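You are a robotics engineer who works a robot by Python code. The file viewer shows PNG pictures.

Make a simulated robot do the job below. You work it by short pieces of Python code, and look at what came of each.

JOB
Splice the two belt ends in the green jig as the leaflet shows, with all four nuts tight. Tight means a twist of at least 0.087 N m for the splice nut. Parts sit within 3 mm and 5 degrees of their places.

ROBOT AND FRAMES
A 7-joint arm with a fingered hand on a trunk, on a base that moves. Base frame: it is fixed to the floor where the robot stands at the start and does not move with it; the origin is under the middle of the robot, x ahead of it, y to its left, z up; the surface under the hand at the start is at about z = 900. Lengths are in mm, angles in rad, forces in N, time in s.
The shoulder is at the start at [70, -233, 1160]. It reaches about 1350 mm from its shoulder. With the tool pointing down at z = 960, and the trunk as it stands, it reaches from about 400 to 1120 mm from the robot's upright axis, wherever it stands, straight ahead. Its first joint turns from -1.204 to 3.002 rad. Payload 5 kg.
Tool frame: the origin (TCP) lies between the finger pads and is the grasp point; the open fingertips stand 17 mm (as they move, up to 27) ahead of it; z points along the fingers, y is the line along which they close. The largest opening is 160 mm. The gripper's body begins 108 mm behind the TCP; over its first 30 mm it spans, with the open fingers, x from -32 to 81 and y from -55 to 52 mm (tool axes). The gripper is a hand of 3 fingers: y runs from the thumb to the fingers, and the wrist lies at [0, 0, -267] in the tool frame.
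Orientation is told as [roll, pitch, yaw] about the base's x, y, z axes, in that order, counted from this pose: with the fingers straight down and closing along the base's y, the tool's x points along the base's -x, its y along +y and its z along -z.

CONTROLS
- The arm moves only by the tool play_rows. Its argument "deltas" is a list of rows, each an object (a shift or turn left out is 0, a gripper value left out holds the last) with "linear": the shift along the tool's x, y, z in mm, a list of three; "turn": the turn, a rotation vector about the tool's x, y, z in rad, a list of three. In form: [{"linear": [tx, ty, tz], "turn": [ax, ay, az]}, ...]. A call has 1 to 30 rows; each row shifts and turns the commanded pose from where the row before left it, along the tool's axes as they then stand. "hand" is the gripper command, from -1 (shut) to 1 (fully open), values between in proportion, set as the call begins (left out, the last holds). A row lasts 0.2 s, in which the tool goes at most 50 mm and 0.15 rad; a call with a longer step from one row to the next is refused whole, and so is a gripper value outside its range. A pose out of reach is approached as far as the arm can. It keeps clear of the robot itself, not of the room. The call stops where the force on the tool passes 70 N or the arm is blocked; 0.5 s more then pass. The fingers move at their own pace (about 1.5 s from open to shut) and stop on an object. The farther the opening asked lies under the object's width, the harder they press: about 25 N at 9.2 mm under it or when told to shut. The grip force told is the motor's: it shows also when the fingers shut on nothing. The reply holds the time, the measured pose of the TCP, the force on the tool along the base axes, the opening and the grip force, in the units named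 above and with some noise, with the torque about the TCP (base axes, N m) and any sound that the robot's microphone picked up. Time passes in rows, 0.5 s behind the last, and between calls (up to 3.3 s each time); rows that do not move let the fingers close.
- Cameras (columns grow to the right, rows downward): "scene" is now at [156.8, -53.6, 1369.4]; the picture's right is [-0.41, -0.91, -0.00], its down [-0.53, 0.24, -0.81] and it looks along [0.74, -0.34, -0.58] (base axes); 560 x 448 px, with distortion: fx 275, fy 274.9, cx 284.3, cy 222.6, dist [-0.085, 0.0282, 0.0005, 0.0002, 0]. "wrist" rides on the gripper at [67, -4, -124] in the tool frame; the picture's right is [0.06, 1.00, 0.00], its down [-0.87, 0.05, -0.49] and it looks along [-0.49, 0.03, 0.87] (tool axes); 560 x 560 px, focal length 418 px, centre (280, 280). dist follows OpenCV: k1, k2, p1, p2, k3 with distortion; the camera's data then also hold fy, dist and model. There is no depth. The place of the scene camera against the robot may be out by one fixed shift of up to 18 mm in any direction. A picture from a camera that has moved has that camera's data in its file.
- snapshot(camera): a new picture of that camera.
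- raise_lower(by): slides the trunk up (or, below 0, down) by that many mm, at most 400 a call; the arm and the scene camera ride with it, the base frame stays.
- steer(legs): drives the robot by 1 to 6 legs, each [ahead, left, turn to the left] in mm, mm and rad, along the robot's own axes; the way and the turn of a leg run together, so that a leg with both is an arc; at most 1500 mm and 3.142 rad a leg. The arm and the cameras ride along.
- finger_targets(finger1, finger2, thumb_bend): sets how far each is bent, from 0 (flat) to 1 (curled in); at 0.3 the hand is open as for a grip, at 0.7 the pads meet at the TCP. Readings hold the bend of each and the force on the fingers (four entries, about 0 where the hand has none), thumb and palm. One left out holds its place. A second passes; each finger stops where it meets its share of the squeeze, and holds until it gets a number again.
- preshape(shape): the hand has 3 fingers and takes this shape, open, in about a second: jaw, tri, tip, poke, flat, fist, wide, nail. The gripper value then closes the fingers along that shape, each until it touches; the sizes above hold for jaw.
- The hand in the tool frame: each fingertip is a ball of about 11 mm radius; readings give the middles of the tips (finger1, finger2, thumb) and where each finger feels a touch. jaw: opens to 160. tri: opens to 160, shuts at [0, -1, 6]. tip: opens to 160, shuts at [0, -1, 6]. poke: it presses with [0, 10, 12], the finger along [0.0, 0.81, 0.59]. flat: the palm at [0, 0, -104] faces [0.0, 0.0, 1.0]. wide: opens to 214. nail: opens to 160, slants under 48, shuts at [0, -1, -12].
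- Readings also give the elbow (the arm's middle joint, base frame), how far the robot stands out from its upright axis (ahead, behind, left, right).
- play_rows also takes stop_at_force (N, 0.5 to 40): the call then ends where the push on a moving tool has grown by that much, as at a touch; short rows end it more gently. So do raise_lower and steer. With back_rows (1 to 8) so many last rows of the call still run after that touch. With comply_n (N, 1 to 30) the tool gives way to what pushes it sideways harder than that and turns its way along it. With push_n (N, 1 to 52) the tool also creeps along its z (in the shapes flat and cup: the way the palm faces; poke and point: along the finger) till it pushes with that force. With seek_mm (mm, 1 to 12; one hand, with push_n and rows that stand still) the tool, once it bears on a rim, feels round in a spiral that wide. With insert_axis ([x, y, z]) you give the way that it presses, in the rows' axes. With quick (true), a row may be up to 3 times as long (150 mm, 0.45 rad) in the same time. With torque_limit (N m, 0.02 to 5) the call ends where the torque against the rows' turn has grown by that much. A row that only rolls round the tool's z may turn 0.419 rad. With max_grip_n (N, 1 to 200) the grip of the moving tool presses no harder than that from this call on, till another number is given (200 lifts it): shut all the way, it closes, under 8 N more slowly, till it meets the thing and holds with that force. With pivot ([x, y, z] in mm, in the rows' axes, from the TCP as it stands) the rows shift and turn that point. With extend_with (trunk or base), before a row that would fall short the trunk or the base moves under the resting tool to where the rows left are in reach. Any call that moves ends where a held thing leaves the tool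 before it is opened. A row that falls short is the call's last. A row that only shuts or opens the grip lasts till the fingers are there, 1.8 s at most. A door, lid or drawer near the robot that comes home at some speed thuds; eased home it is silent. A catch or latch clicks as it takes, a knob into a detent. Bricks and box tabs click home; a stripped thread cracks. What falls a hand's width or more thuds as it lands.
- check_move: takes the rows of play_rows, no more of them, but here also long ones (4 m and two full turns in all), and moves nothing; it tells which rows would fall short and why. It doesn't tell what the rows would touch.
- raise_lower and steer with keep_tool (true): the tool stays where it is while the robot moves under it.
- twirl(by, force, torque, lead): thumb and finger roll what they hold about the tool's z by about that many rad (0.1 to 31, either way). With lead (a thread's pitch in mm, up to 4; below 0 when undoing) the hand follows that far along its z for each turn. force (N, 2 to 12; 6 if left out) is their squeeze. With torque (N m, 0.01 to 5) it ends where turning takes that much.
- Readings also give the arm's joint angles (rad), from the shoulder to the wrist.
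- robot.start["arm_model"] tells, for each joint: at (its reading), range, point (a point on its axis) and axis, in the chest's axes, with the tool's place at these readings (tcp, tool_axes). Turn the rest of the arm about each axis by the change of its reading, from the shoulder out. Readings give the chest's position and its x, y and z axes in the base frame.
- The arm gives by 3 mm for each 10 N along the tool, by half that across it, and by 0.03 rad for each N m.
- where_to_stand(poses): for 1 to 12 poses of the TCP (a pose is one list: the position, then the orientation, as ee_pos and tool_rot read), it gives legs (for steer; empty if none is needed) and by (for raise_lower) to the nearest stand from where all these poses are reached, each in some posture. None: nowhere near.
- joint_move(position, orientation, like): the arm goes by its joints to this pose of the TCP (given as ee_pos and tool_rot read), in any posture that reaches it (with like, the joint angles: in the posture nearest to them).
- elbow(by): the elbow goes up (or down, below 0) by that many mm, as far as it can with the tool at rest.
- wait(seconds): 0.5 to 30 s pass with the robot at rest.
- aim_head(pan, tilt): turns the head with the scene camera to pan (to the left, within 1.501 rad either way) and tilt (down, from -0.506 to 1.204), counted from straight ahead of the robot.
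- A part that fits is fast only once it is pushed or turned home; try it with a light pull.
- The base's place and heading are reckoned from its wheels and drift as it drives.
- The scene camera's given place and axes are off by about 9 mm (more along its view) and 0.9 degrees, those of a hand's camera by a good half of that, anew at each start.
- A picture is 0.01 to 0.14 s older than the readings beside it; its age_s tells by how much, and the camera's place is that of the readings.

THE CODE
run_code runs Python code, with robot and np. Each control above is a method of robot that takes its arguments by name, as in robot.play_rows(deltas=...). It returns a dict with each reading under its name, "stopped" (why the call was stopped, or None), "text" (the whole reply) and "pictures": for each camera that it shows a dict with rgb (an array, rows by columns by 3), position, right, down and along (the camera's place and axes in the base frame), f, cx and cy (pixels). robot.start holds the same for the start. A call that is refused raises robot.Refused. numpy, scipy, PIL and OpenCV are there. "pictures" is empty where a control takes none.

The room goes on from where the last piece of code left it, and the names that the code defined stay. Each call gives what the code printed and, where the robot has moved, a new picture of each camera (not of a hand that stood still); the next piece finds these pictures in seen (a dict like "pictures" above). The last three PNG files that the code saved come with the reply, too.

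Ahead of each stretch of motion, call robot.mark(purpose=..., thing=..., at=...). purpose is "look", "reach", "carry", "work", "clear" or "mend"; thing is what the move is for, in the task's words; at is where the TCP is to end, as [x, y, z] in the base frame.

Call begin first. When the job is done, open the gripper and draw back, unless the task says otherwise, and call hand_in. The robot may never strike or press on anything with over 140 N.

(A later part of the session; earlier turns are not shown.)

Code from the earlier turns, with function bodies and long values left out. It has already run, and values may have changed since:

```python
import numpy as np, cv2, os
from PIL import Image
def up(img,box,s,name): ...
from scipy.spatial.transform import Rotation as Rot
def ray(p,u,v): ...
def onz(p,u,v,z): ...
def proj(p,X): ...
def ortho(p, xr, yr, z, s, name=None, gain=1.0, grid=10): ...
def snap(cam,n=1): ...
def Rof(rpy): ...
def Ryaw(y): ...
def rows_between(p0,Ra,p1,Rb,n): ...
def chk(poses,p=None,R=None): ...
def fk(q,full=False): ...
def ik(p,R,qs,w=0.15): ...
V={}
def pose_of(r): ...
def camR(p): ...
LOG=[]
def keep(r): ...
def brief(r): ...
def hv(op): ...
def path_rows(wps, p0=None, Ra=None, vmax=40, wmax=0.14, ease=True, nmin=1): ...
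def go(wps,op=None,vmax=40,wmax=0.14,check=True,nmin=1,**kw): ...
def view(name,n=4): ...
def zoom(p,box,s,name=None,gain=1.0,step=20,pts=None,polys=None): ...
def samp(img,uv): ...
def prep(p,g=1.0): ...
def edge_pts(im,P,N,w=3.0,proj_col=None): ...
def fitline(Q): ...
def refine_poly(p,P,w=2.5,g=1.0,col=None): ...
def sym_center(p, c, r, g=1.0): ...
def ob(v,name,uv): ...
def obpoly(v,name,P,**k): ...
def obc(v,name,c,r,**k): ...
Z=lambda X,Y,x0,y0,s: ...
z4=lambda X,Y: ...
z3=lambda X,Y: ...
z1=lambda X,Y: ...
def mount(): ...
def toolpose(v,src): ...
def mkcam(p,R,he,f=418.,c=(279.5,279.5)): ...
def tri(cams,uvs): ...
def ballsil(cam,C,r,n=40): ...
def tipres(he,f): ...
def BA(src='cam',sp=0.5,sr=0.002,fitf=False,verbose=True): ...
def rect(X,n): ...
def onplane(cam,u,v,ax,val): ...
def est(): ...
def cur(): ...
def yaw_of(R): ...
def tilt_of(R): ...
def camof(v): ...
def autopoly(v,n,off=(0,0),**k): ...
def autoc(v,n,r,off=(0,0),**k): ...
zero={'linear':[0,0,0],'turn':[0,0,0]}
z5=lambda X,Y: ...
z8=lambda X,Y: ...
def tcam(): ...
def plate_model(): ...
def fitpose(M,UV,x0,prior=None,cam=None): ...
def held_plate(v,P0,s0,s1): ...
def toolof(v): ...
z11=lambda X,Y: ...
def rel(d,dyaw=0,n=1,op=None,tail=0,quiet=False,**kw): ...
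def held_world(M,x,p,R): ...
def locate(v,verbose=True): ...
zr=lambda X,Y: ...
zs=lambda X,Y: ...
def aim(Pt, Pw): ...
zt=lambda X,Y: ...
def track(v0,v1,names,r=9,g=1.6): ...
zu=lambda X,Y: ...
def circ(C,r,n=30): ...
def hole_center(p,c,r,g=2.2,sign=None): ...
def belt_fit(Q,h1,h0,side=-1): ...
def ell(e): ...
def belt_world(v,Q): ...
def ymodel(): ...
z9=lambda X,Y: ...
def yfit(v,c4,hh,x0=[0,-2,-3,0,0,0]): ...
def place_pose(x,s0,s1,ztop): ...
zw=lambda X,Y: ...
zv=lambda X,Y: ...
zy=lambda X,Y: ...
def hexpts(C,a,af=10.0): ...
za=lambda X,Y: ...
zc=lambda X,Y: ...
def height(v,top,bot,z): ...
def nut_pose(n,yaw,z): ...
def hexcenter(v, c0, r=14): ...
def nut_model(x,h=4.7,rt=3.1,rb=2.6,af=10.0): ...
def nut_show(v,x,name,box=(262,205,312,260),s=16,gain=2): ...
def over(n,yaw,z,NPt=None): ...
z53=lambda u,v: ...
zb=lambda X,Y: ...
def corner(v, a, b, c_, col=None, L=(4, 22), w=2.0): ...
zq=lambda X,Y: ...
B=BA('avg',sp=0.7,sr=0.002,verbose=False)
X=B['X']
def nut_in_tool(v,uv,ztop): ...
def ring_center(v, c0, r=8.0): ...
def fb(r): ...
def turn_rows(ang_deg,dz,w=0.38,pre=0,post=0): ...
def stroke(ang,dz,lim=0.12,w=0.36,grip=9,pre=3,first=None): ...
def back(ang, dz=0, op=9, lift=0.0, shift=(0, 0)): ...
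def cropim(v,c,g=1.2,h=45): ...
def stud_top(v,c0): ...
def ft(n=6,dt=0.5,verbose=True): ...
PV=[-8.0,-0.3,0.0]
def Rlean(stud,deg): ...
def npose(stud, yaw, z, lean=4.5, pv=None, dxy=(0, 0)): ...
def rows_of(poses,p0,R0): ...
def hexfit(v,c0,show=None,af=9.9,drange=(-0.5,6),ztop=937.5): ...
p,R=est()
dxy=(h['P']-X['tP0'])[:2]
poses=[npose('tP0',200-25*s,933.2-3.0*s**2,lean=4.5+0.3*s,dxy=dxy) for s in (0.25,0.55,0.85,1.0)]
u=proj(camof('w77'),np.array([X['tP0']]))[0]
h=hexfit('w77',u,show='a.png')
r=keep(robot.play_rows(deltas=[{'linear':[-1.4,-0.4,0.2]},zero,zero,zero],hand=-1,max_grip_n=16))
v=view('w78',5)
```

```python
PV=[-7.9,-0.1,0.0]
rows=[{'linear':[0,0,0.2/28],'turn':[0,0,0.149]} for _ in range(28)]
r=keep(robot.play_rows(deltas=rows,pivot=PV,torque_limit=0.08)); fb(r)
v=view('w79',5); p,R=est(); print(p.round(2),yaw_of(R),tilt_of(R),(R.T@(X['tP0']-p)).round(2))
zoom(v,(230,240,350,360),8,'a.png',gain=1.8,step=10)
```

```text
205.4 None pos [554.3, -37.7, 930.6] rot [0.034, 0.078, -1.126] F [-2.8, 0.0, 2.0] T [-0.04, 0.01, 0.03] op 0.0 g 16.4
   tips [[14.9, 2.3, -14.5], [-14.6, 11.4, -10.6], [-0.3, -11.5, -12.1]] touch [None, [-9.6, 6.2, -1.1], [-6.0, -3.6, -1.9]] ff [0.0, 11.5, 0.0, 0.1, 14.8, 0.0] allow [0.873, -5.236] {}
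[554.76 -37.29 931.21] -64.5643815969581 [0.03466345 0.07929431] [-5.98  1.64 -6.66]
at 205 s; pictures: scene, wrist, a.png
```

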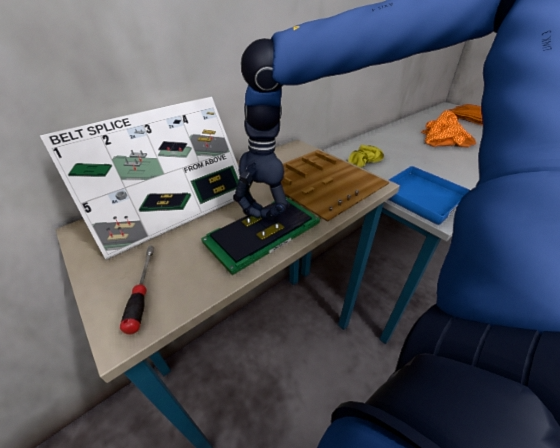

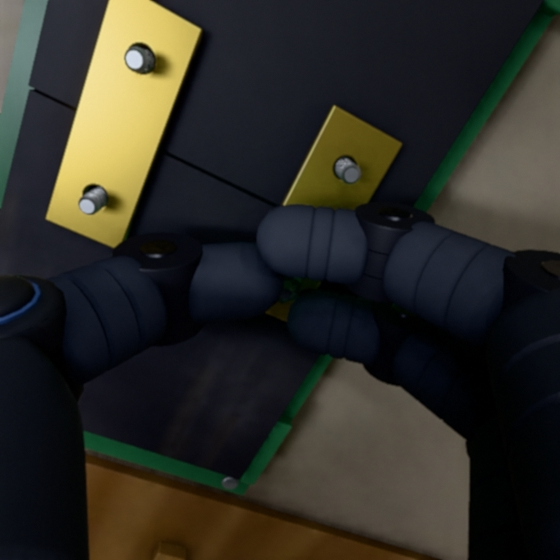

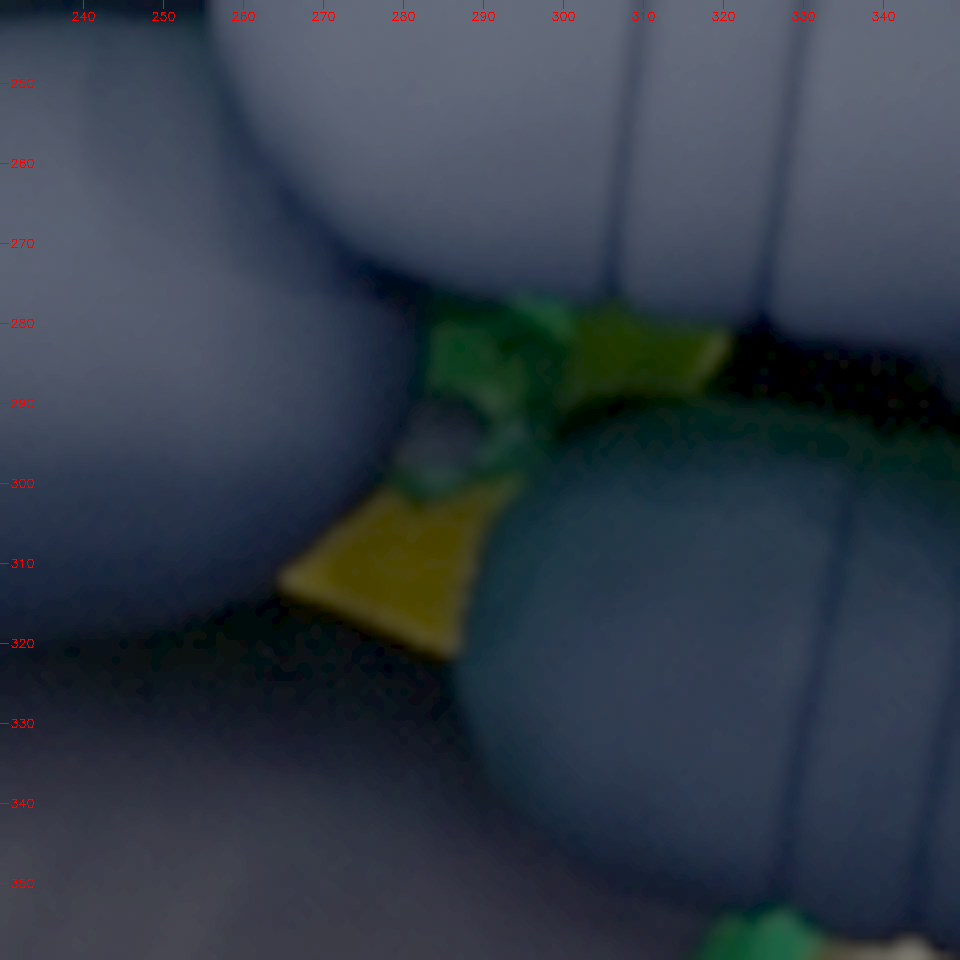

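```python
def nut_torque(r,F=None,T=None):
    p,R=pose_of(r); F=np.array(r['force'] if F is None else F); T=np.array(r['ft_torque'] if T is None else T)
    arm=R@np.array(PV)/1000
    return float((T-np.cross(arm,F))[2])
rows=[{'linear':[0,0,0.0],'turn':[0,0,0.14]} for _ in range(5)]
r=keep(robot.play_rows(deltas=rows,pivot=PV,torque_limit=0.1)); fb(r); print(round(nut_torque(r),3))
v=view('w80',5)
zoom(v,(230,240,350,360),8,'a.png',gain=2.2,step=10)
```

```text
206.8 None pos [560.3, -36.2, 930.7] rot [-0.029, 0.084, -1.824] F [-0.2, -0.5, 2.7] T [-0.03, 0.04, 0.01] op 0.0 g 15.8
   tips [[14.9, 2.3, -14.5], [-15.3, 12.2, -10.8], [-0.3, -11.5, -12.1]] touch [None, [-8.7, 5.9, -1.0], [-5.2, -5.8, -0.5]] ff [0.0, 12.7, 0.0, 0.1, 13.3, 0.0] allow [0.175, -5.934] {}
0.01
at 207 s; pictures: scene, wrist, a.png
```

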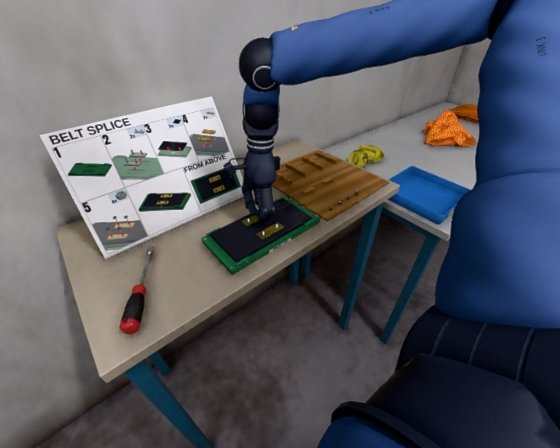

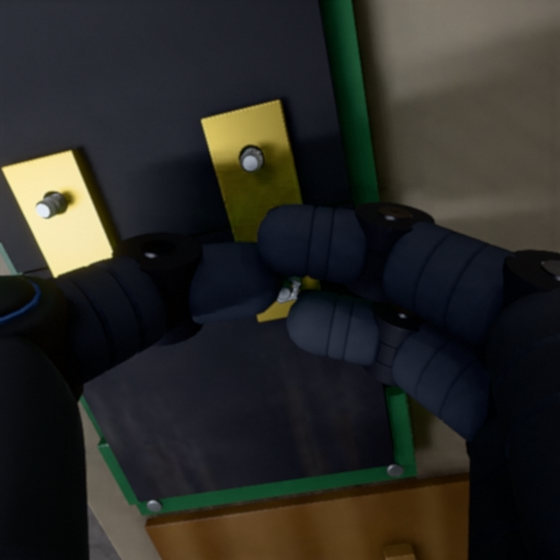

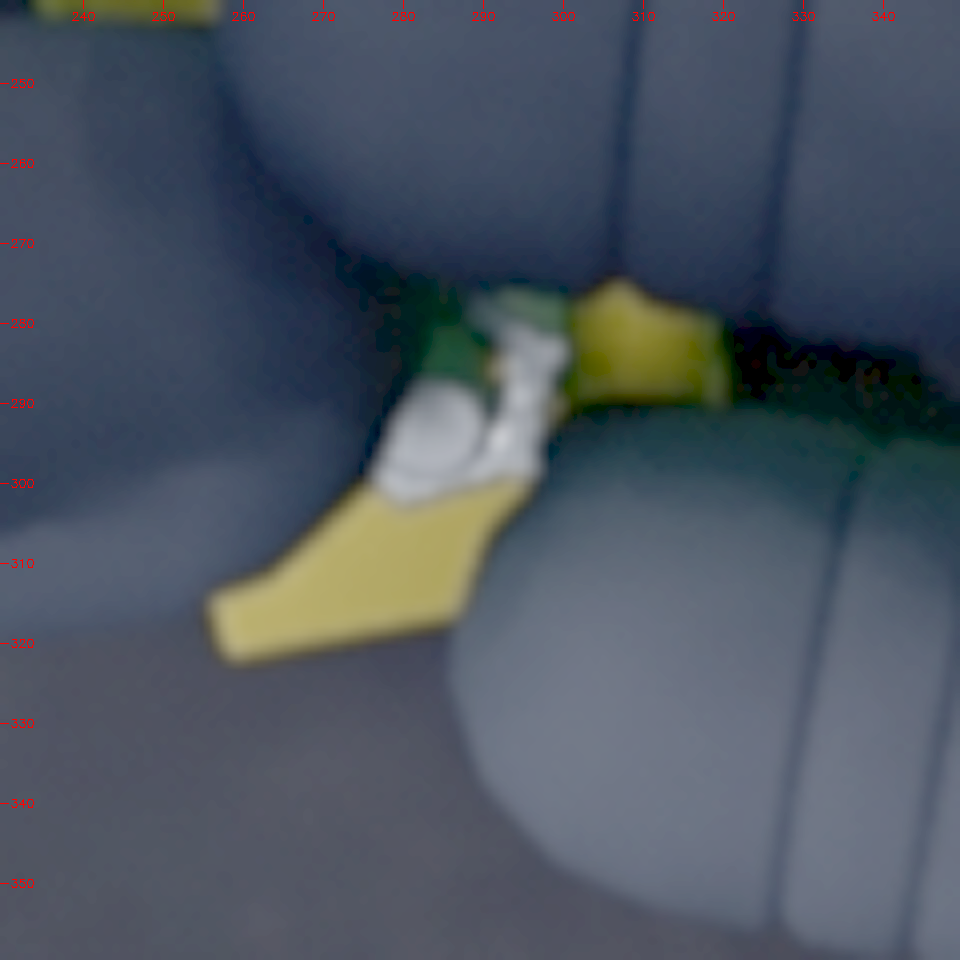

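```python
back(300,dz=0.7,lift=0.8,op=10); v=view('w81',5); u=proj(camof('w81'),np.array([X['tP0']]))[0]; print(u)
h=hexfit('w81',u,show='a.png'); print(tilt_of(est()[1]))
```

```text
211.5 None pos [566.3, -41.5, 929.3] rot [-0.087, 0.022, -2.868] F [0.6, -0.1, 0.2] T [0.0, -0.01, 0.01] op 10.2 g 0.3
   tips [[14.8, 14.2, -12.9], [-14.7, 14.3, -11.7], [0.2, -16.1, -12.4]] touch None ff [0.1, 0.0, 0.0, 0.0, 0.1, 0.0] allow [5.411, -0.698] {}
[280.01467502 294.11690874]
w81 px [280.5 291.6] stud [559.8  -42.37 937.5 ] nut in tool [-6.4   0.22 -1.64] depth 4.3 flat(base) 37.0 delta 8.7 yaw -164.3 pivot z 930.06
[-0.08672144  0.02191549]
at 211 s; pictures: scene, wrist, a.png
```

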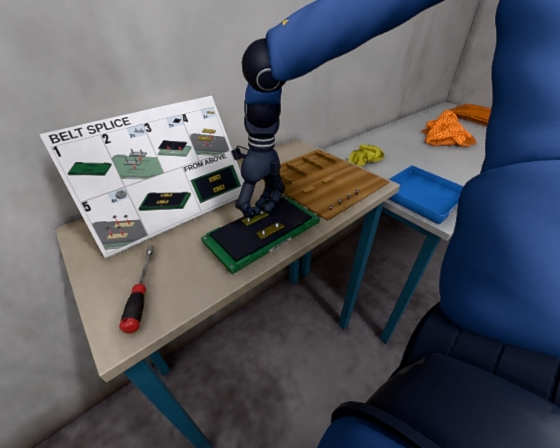

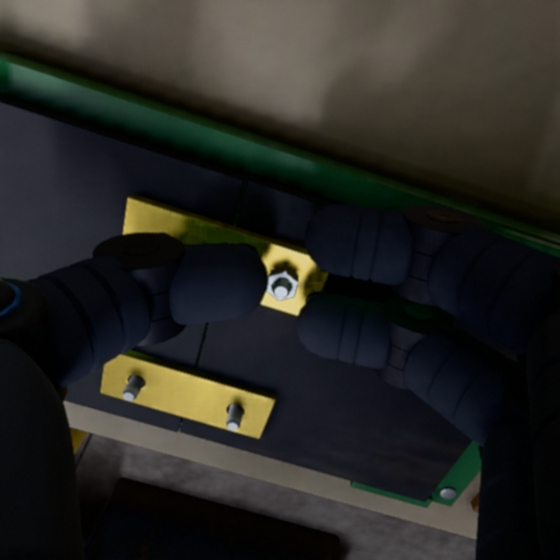

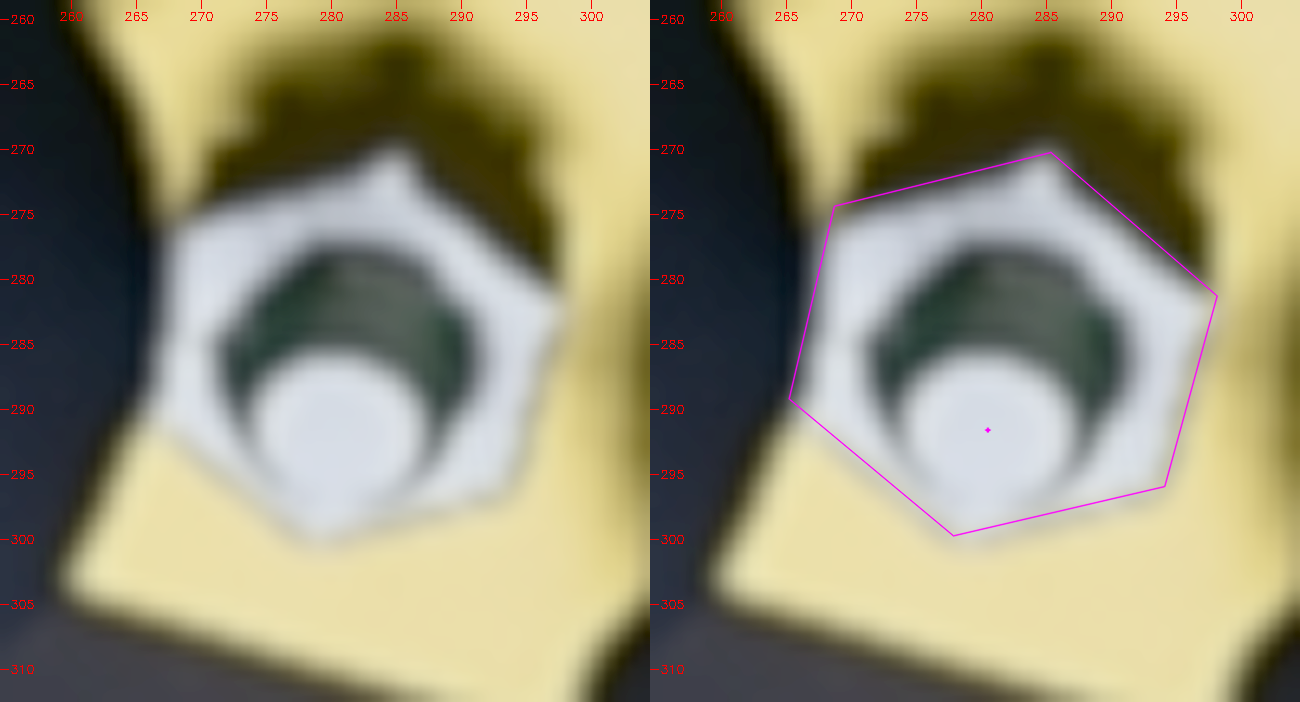

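```python
r=keep(robot.play_rows(deltas=[{'linear':[1.3,0.3,0.7]},zero,zero,zero],hand=-1,max_grip_n=22)); fb(r)
t=r.get('touch'); ok=t is not None and t[1] is not None and t[2] is not None and -11<t[1][0]<-7 and -9<t[2][0]<-4.5
print(ok)
if ok:
    rows=[{'linear':[0,0,0.1/28],'turn':[0,0,0.149]} for _ in range(28)]
    r=keep(robot.play_rows(deltas=rows,pivot=PV,torque_limit=0.08)); fb(r); print(round(nut_torque(r),3))
v=view('w82',5); p,R=est(); print(p.round(2),yaw_of(R),tilt_of(R),(R.T@(X['tP0']-p)).round(2))
zoom(v,(230,240,350,360),8,'a.png',gain=2.2,step=10)
```

```text
212.8 None pos [566.4, -40.8, 929.1] rot [-0.09, 0.019, -2.872] F [-1.1, 2.9, 1.5] T [-0.01, -0.01, 0.0] op 0.0 g 21.9
   tips [[15.2, 2.1, -16.8], [-15.2, 13.0, -12.0], [-0.2, -12.1, -13.2]] touch [None, [-10.4, 5.1, -2.6], [-5.9, -5.4, -1.8]] ff [0.0, 14.2, 0.1, 0.1, 16.2, 0.0] allow [5.411, -0.698] {}
True
218.8 None pos [553.1, -39.1, 930.3] rot [0.067, 0.065, -0.761] F [-3.2, -4.1, 4.4] T [-0.03, -0.05, 0.06] op 0.0 g 22.0
   tips [[15.3, 1.0, -15.4], [-15.4, 13.1, -10.0], [0.3, -11.2, -12.3]] touch [None, [-10.8, 6.4, 0.4], [-4.1, -4.0, -1.2]] ff [0.0, 17.2, 0.0, 0.0, 23.3, 0.0] allow [1.222, -4.887] {}
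0.101
[552.74 -39.08 930.49] -43.668607581573966 [0.06482286 0.06503299] [-6.33  2.17 -7.25]
at 219 s; pictures: scene, wrist, a.png
```

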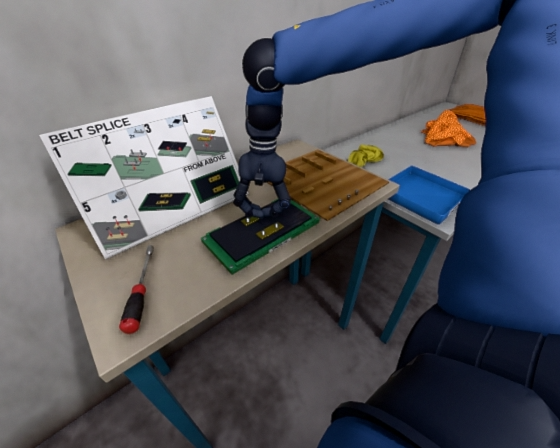

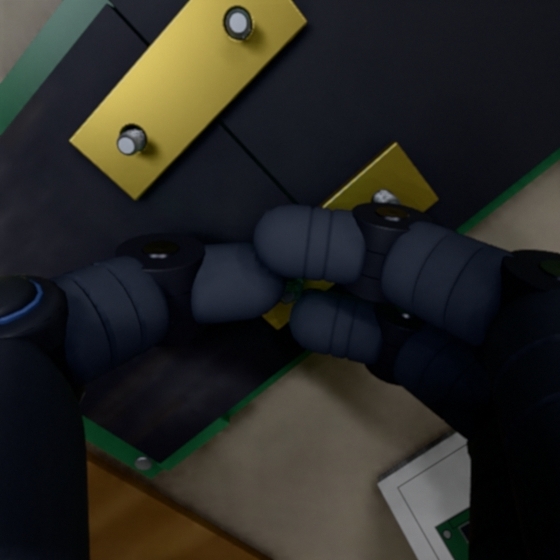

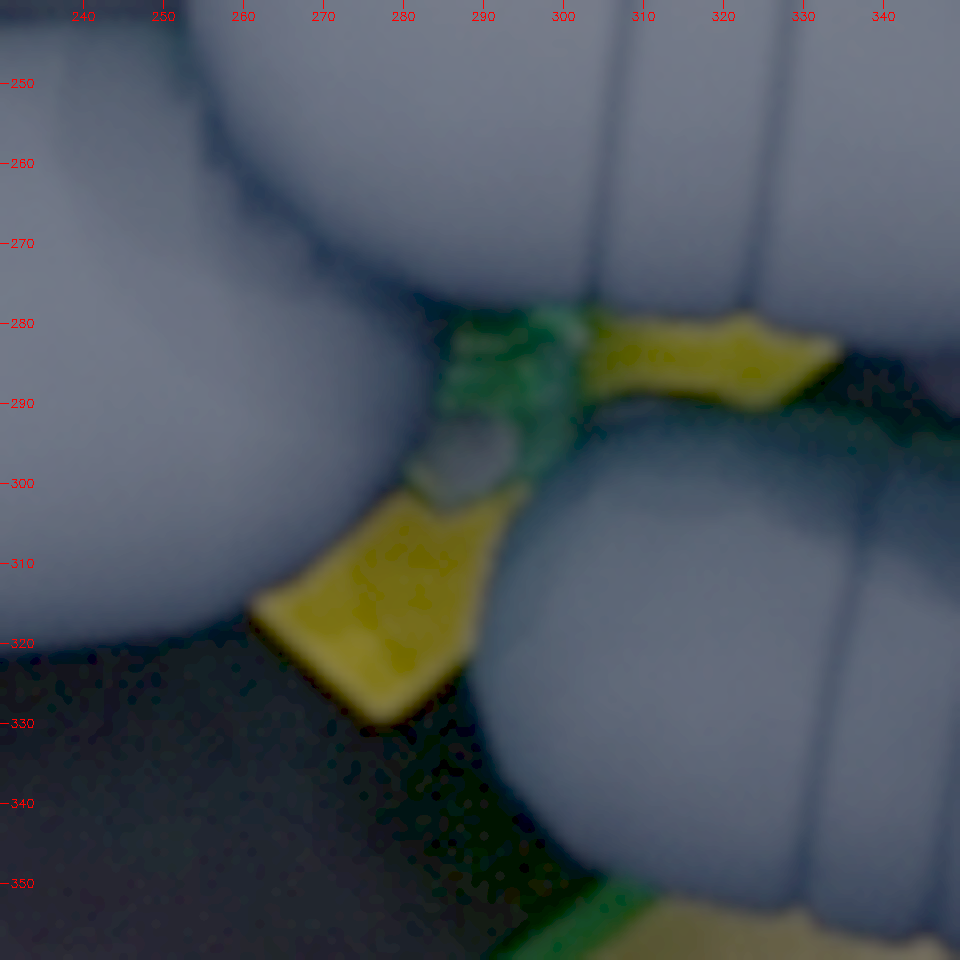

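```python
def tq(n=6,verbose=False):
    F,T,rs=ft(n,verbose=verbose); v=[nut_torque(q) for q in rs]
    tt=[np.mean([q['touch'][i] for q in rs if q.get('touch') and q['touch'][i] is not None],0).round(1).tolist() for i in (1,2)]
    print('F',F.round(1),'T',T.round(3),'nut torque',np.round(v,3),'mean',round(np.mean(v),3),'touch',tt,'ff',rs[-1]['finger forces']); return np.mean(v)
tq(6)
```

```text
F [-2.7 -3.3  5.7] T [-0.053 -0.042  0.04 ] nut torque [0.043 0.035 0.097 0.07  0.091 0.103] mean 0.073 touch [[-11.4, 5.9, 0.0], [-5.0, -3.8, -1.9]] ff [0.0, 17.2, 0.0, 0.1, 23.9, 0.0]
at 222 s; pictures: scene, wrist
```

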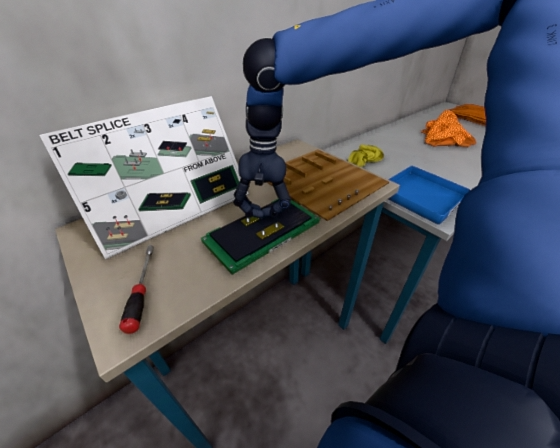

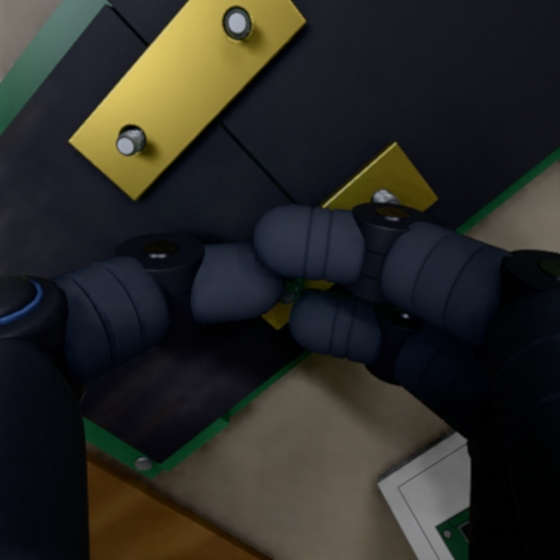

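```python
rows=[{'linear':[0,0,0.0],'turn':[0,0,0.1]} for _ in range(4)]
r=keep(robot.play_rows(deltas=rows,pivot=PV,torque_limit=0.07)); fb(r); print(round(nut_torque(r),3))
tq(5)
v=view('w83',5)
a=zoom(V['w82'],(260,260,320,330),12,None,gain=2.6,step=10); b=zoom(v,(260,260,320,330),12,None,gain=2.6,step=10)
Image.fromarray(np.hstack([a,b])).save('a.png')
```

```text
223.1 None pos [555.4, -36.0, 930.6] rot [0.032, 0.088, -1.159] F [-2.6, 1.6, 5.2] T [-0.08, -0.01, 0.12] op 0.0 g 22.1
   tips [[15.3, 1.0, -15.4], [-15.4, 13.1, -10.0], [0.1, -12.4, -12.0]] touch [None, [-13.0, 6.3, -1.4], [-3.9, -5.2, -2.6]] ff [0.0, 20.3, 0.0, 0.1, 22.9, 0.1] allow [0.698, -5.236] {}
0.134
F [-3.2  2.4  4.5] T [-0.086 -0.016  0.114] nut torque [0.135 0.135 0.122 0.121 0.135] mean 0.13 touch [[-13.2, 5.7, -1.0], [-2.7, -4.9, -1.9]] ff [0.1, 20.1, 0.0, 0.1, 22.8, 0.1]
at 226 s; pictures: scene, wrist, a.png
```

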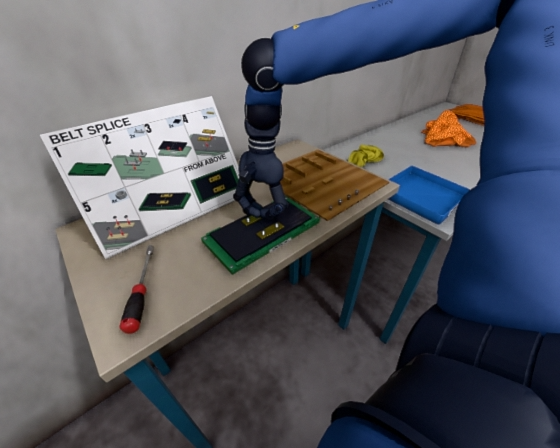

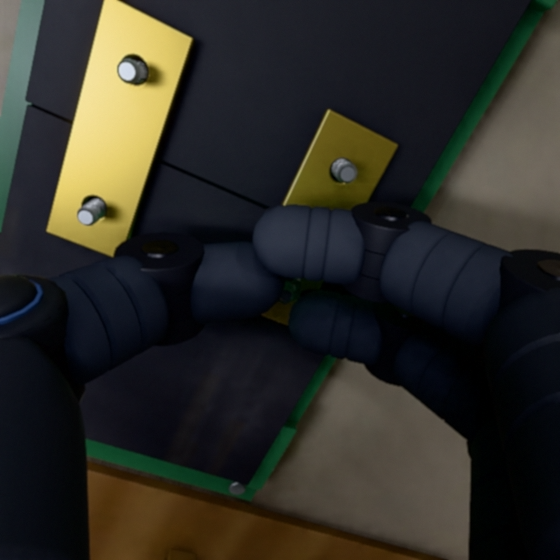

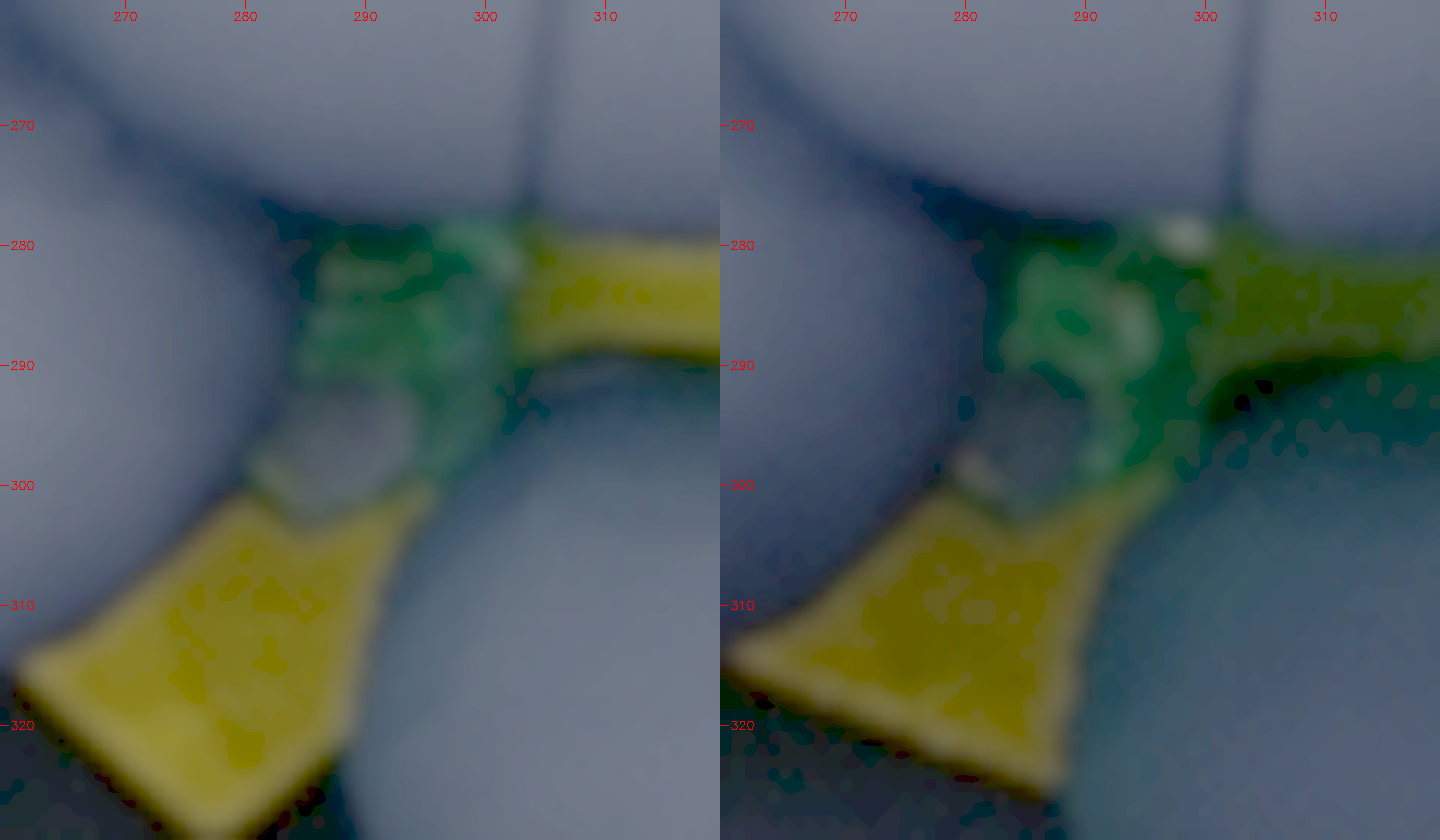

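```python
rows=[{'linear':[0,0,0.0],'turn':[0,0,0.08]} for _ in range(3)]
r=keep(robot.play_rows(deltas=rows,pivot=PV,torque_limit=0.07)); fb(r); print(round(nut_torque(r),3))
tq(4)
v=view('w84',5)
a=zoom(V['w83'],(260,260,320,330),12,None,gain=2.6,step=10); b=zoom(v,(260,260,320,330),12,None,gain=2.6,step=10)
Image.fromarray(np.hstack([a,b])).save('a.png')
```

```text
226.7 None pos [557.0, -35.7, 930.1] rot [0.011, 0.091, -1.402] F [-3.7, 4.0, 5.0] T [-0.07, 0.04, 0.11] op 0.0 g 22.1
   tips [[14.3, -0.5, -14.8], [-15.4, 13.1, -10.0], [-0.4, -11.3, -11.0]] touch [None, [-10.6, 5.8, -1.5], [-3.1, -4.3, -1.9]] ff [0.1, 19.2, 0.0, 0.0, 24.3, 0.0] allow [0.524, -5.411] {}
0.134
F [-2.6  4.   5. ] T [-0.053  0.008  0.122] nut torque [0.142 0.128 0.159 0.12 ] mean 0.137 touch [[-10.4, 6.1, -1.1], [-3.0, -4.7, -1.7]] ff [0.1, 19.5, 0.1, 0.0, 23.8, 0.0]
at 229 s; pictures: scene, wrist, a.png
```

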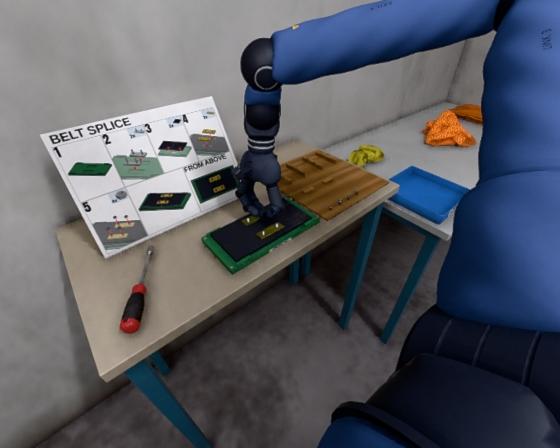

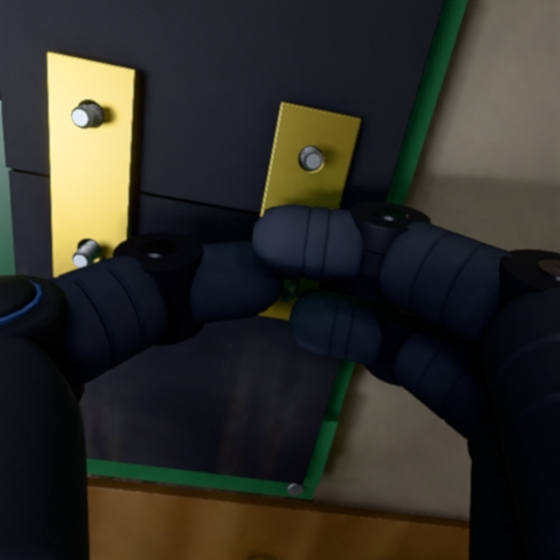

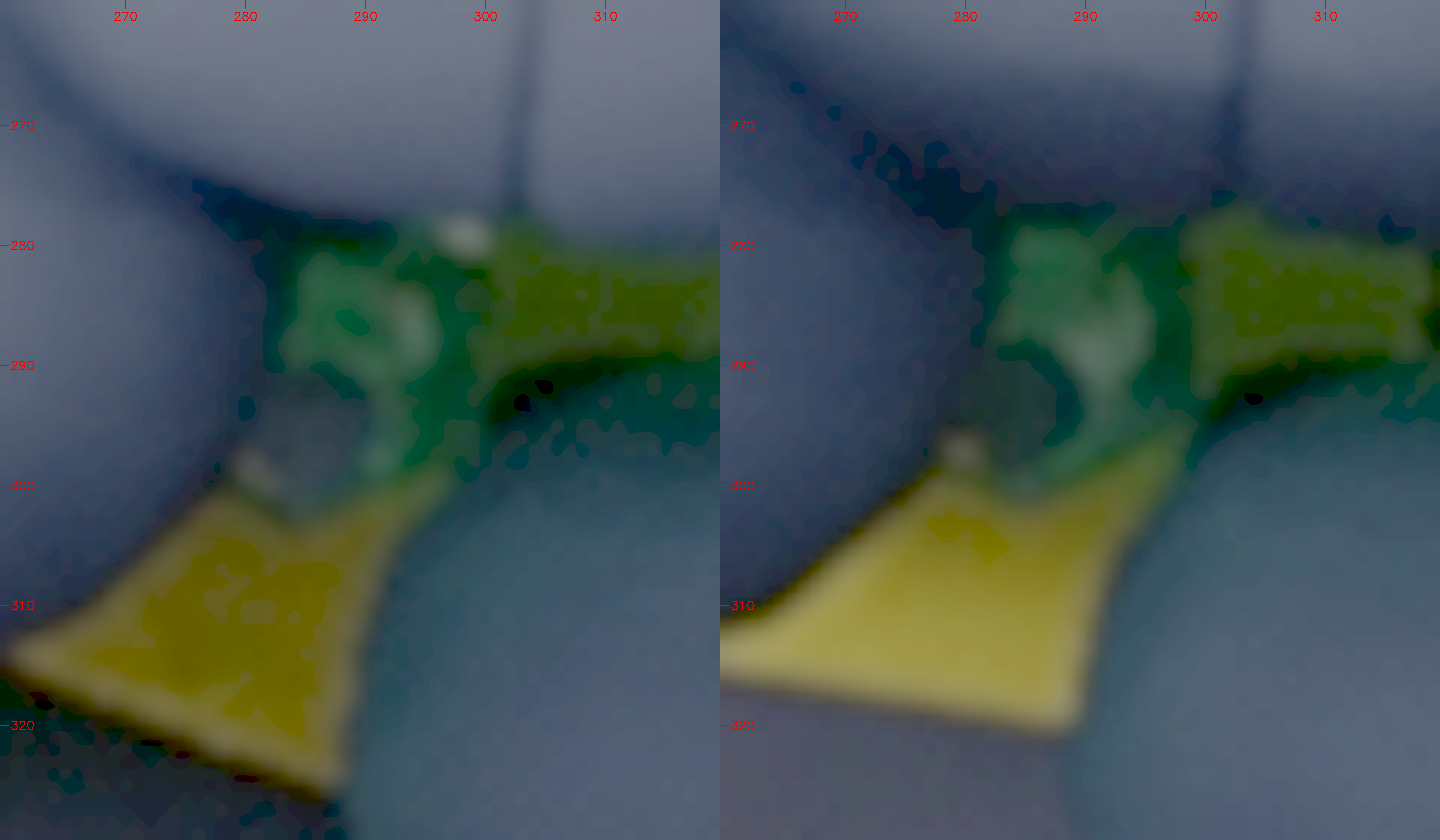

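```python
zoom(V['w54'],(0,0,560,560),2,'a.png',gain=1.5,step=40)
zoom(V['w55'],(0,0,560,560),2,'b.png',gain=1.5,step=40)
s=snap('scene',10)
zoom(s,(270,135,405,235),8,'c.png',gain=1.3,step=10)
for w in('w54','w55','w56','w57'):
    if w in V: print(w,V[w]['r']['ee_pos'],V[w]['r']['tool_rot'])
print({n:X[n].round(2).tolist() for n in X if n[0]=='n'},{n:B['X'][n].round(2).tolist() for n in B['X'] if n[0]=='n'})
print([(l['time'],l['ee_pos'],l['tool_rot'][2],l["joints allow a turn about the tool's z of"]) for l in LOG if 132<l['time']<142])
```

```text
w54 [481.2, -229.3, 960.6] [-0.001, 0.005, 1.611]
w55 [476.3, -218.1, 933.6] [-0.001, -0.001, 2.165]
w56 [474.8, -218.7, 926.0] [-0.001, -0.001, 2.163]
w57 [474.4, -218.7, 925.8] [-0.001, -0.001, 2.163]
{'n1': [479.9, -225.49, 919.72], 'n2': [481.69, -265.57, 919.76], 'n3': [483.34, -305.71, 919.79], 'n4': [485.15, -345.5, 919.73]} {'n1': [479.9, -225.49, 919.72], 'n2': [481.69, -265.57, 919.76], 'n3': [483.34, -305.71, 919.79], 'n4': [485.15, -345.5, 919.73]}
[(133.7, [481.2, -229.3, 960.6], 1.611, [3.84, -2.094]), (135.4, [476.3, -218.1, 933.6], 2.165, [4.363, -1.571]), (137.2, [474.8, -218.7, 926.0], 2.163, [4.363, -1.571]), (138.2, [474.4, -218.7, 925.8], 2.163, [4.363, -1.571]), (139.3, [474.3, -219.1, 925.8], 2.163, [4.363, -1.571]), (141.0, [474.5, -219.8, 938.0], 2.163, [4.363, -1.571])]
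at 229 s; pictures: a.png, b.png, c.png
```

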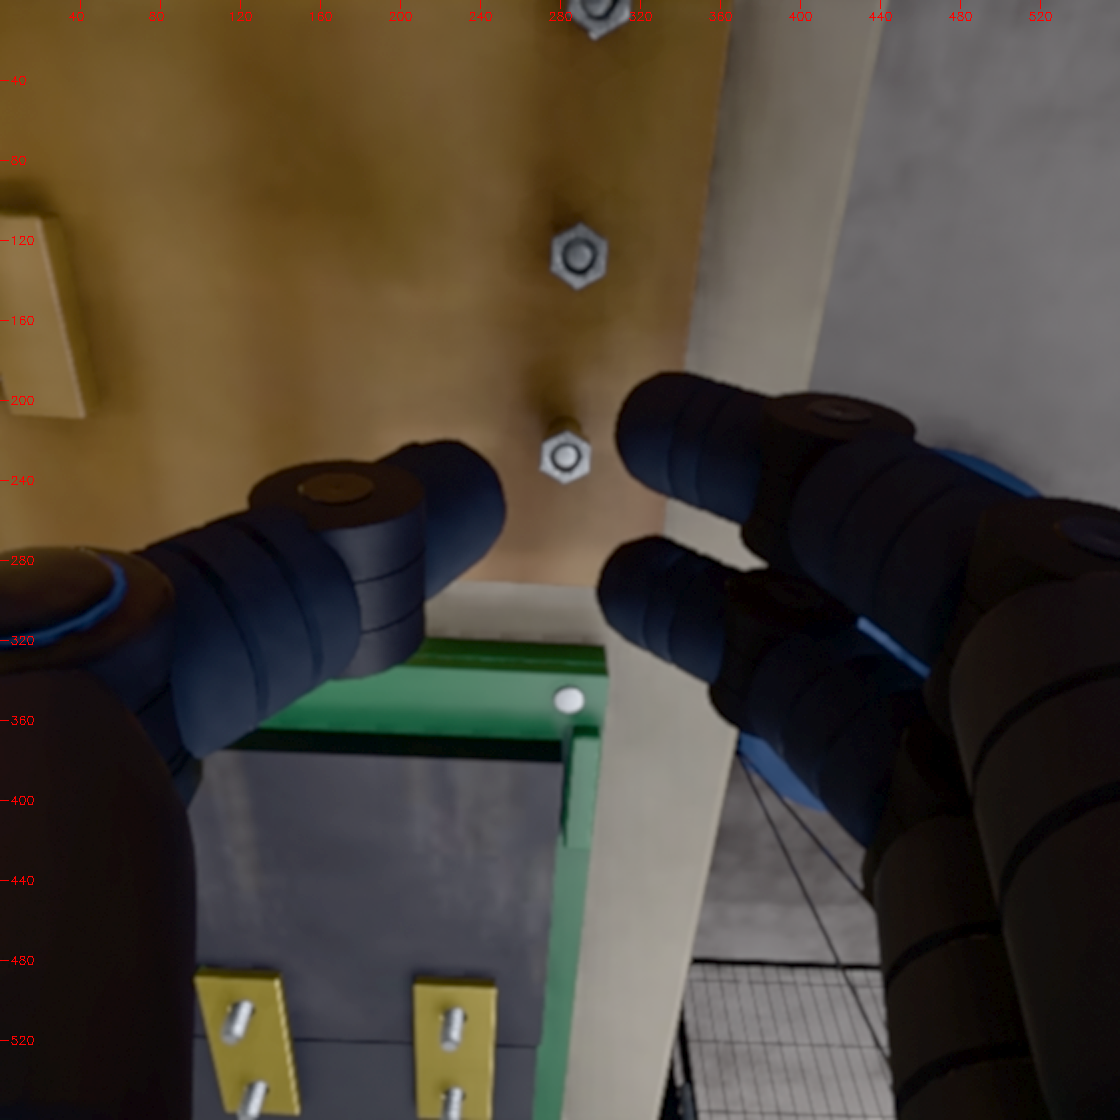

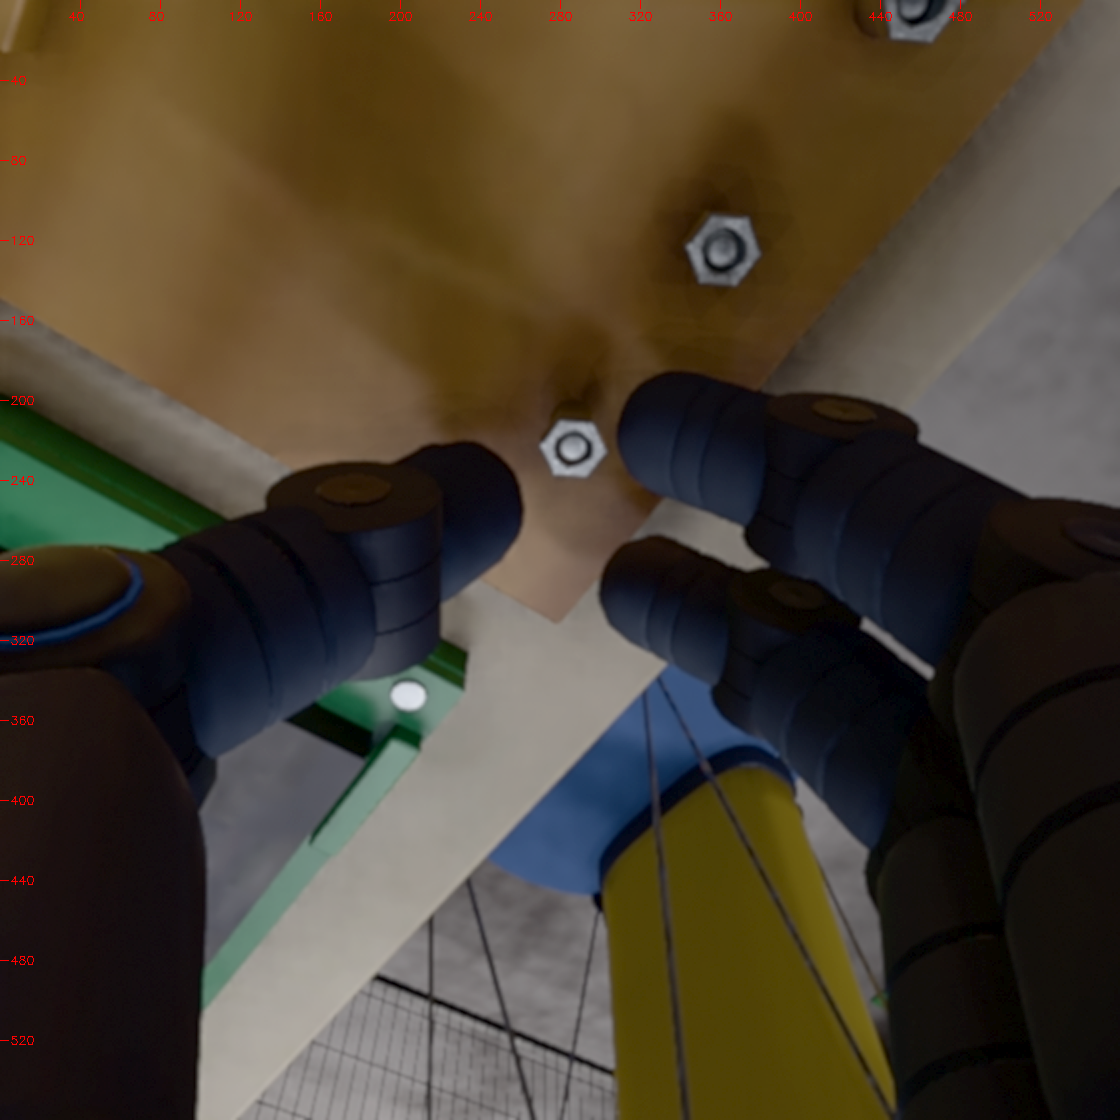

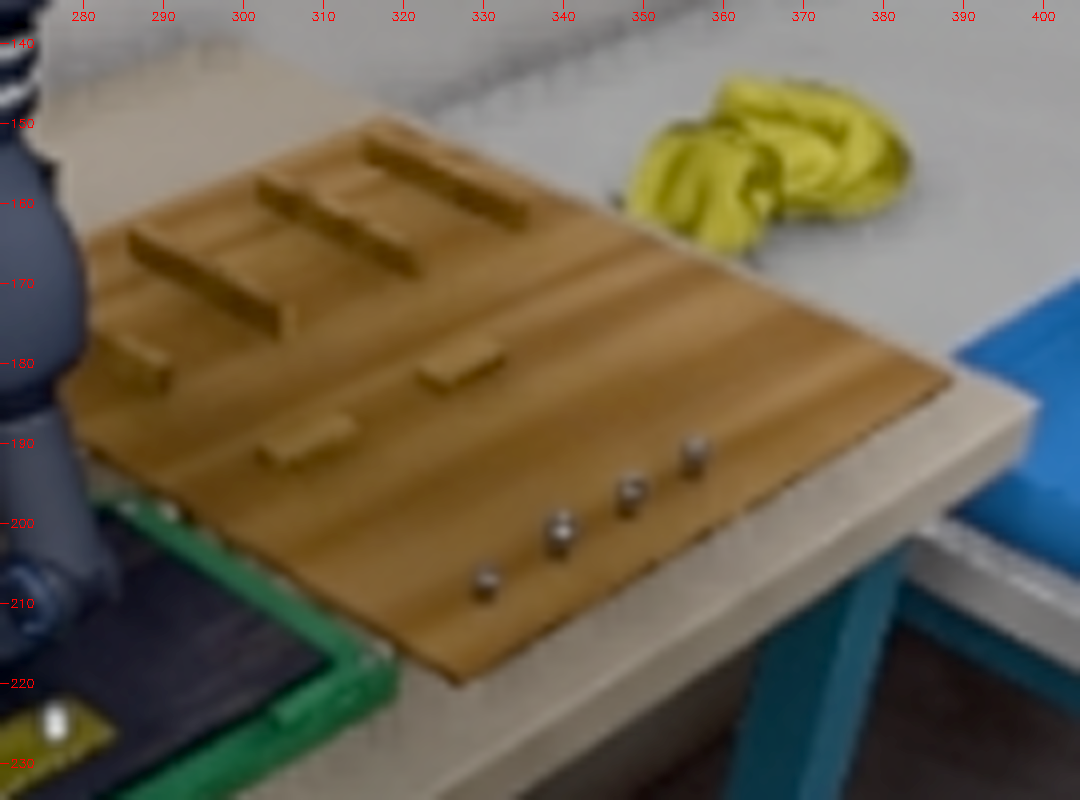

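```python
def curve(p0,R0,y0,p1,y1,n,zs,lean1=None,hold=(0.08,0.95)):
    # flowing path: zs = (heights) as a function of progress; yaw runs from y0 to y1 (deg, unwrapped)
    L0=R0@Ryaw(np.radians(y0)).T; L1=np.eye(3) if lean1 is None else lean1; rv=Rot.from_matrix(L1@L0.T).as_rotvec(); out=[]
    for i in range(1,n+1):
        s=i/n; u=np.clip((s-hold[0])/(hold[1]-hold[0]),0,1); e=0.45*u+0.55*(3*u*u-2*u**3)
        q=np.array(p0)+(np.array(p1)-p0)*e; q[2]=np.interp(s,*zs)
        out.append((q,Rot.from_rotvec(rv*e).as_matrix()@L0@Ryaw(np.radians(y0+(y1-y0)*e))))
    return out
def fly(poses,p,R,**kw):
    rows=rows_of(poses,p,R); w=max(np.linalg.norm(q['turn']) for q in rows); v_=max(np.linalg.norm(q['linear']) for q in rows)
    t=robot.check_move(deltas=rows)['text']
    if not t.startswith('every row'): print(t); raise RuntimeError('short')
    if w>0.149 or v_>49: kw['quick']=True
    r=keep(robot.play_rows(deltas=rows,**kw)); print('w,v',round(w,2),round(v_,1)); fb(r); return r
def pick_pose(n,yaw,z,P=None):
    R=Ryaw(np.radians(yaw)); t=(X[n] if P is None else P)-R@np.array([-8.1,-0.2,0]); t[2]=z; return t,R
p,R=est()
robot.mark(purpose='clear',thing='first nut',at=(p+[0,0,12]).round(1).tolist())
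r=keep(robot.play_rows(deltas=[zero,zero,{'linear':[0,0,-4]},{'linear':[0,0,-8]}],hand=hv(12))); fb(r)
v=view('w85',5); u=proj(camof('w85'),np.array([X['tP0']]))[0]; h=hexfit('w85',u,show='a.png')
p,R=est(); t,Rt=pick_pose('n2',110,926)
robot.mark(purpose='reach',thing='second nut',at=pick_pose('n2',110,916.2)[0].round(1).tolist())
poses=curve(p,R,yaw_of(R),t,110,17,([0,0.15,0.3,0.65,0.85,1],[p[2],954,958,955,942,926]),hold=(0.02,0.9))
fly(poses,p,R)
v=view('w86',6); u=proj(camof('w86'),np.array([X['n2']]))[0]; print(u)
zoom(v,(230,230,350,350),8,'b.png',gain=1.8,step=10,pts=[u])
```

```text
231.5 None pos [559.6, -37.5, 940.4] rot [0.013, 0.091, -1.4] F [0.1, -0.1, 0.9] T [-0.01, -0.01, -0.01] op 11.3 g 0.0
   tips [[14.7, 15.6, -11.7], [-15.2, 16.5, -10.8], [-0.8, -17.6, -12.5]] touch None ff [0.1, 0.0, 0.1, 0.0, 0.0, 0.0] allow [0.524, -5.411] {}
w85 px [278.2 268.7] stud [558.55 -40.39 937.5 ] nut in tool [-3.56 -1.19  3.79] depth -0.75 flat(base) 21.0 delta 48.7 yaw -80.3 pivot z 940.15
w,v 0.28 21.1
235.2 None pos [483.6, -273.8, 927.6] rot [0.008, -0.001, 1.922] F [-0.8, -0.1, -0.3] T [0.01, 0.01, 0.0] op 11.3 g 0.1
   tips [[14.7, 15.6, -11.7], [-15.2, 16.5, -10.8], [-0.8, -17.6, -12.5]] touch None ff [0.1, 0.1, 0.0, 0.0, 0.1, 0.0] allow [4.363, -1.745] {}
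[279.31046102 275.53652092]
at 235 s; pictures: scene, wrist, a.png, b.png
```

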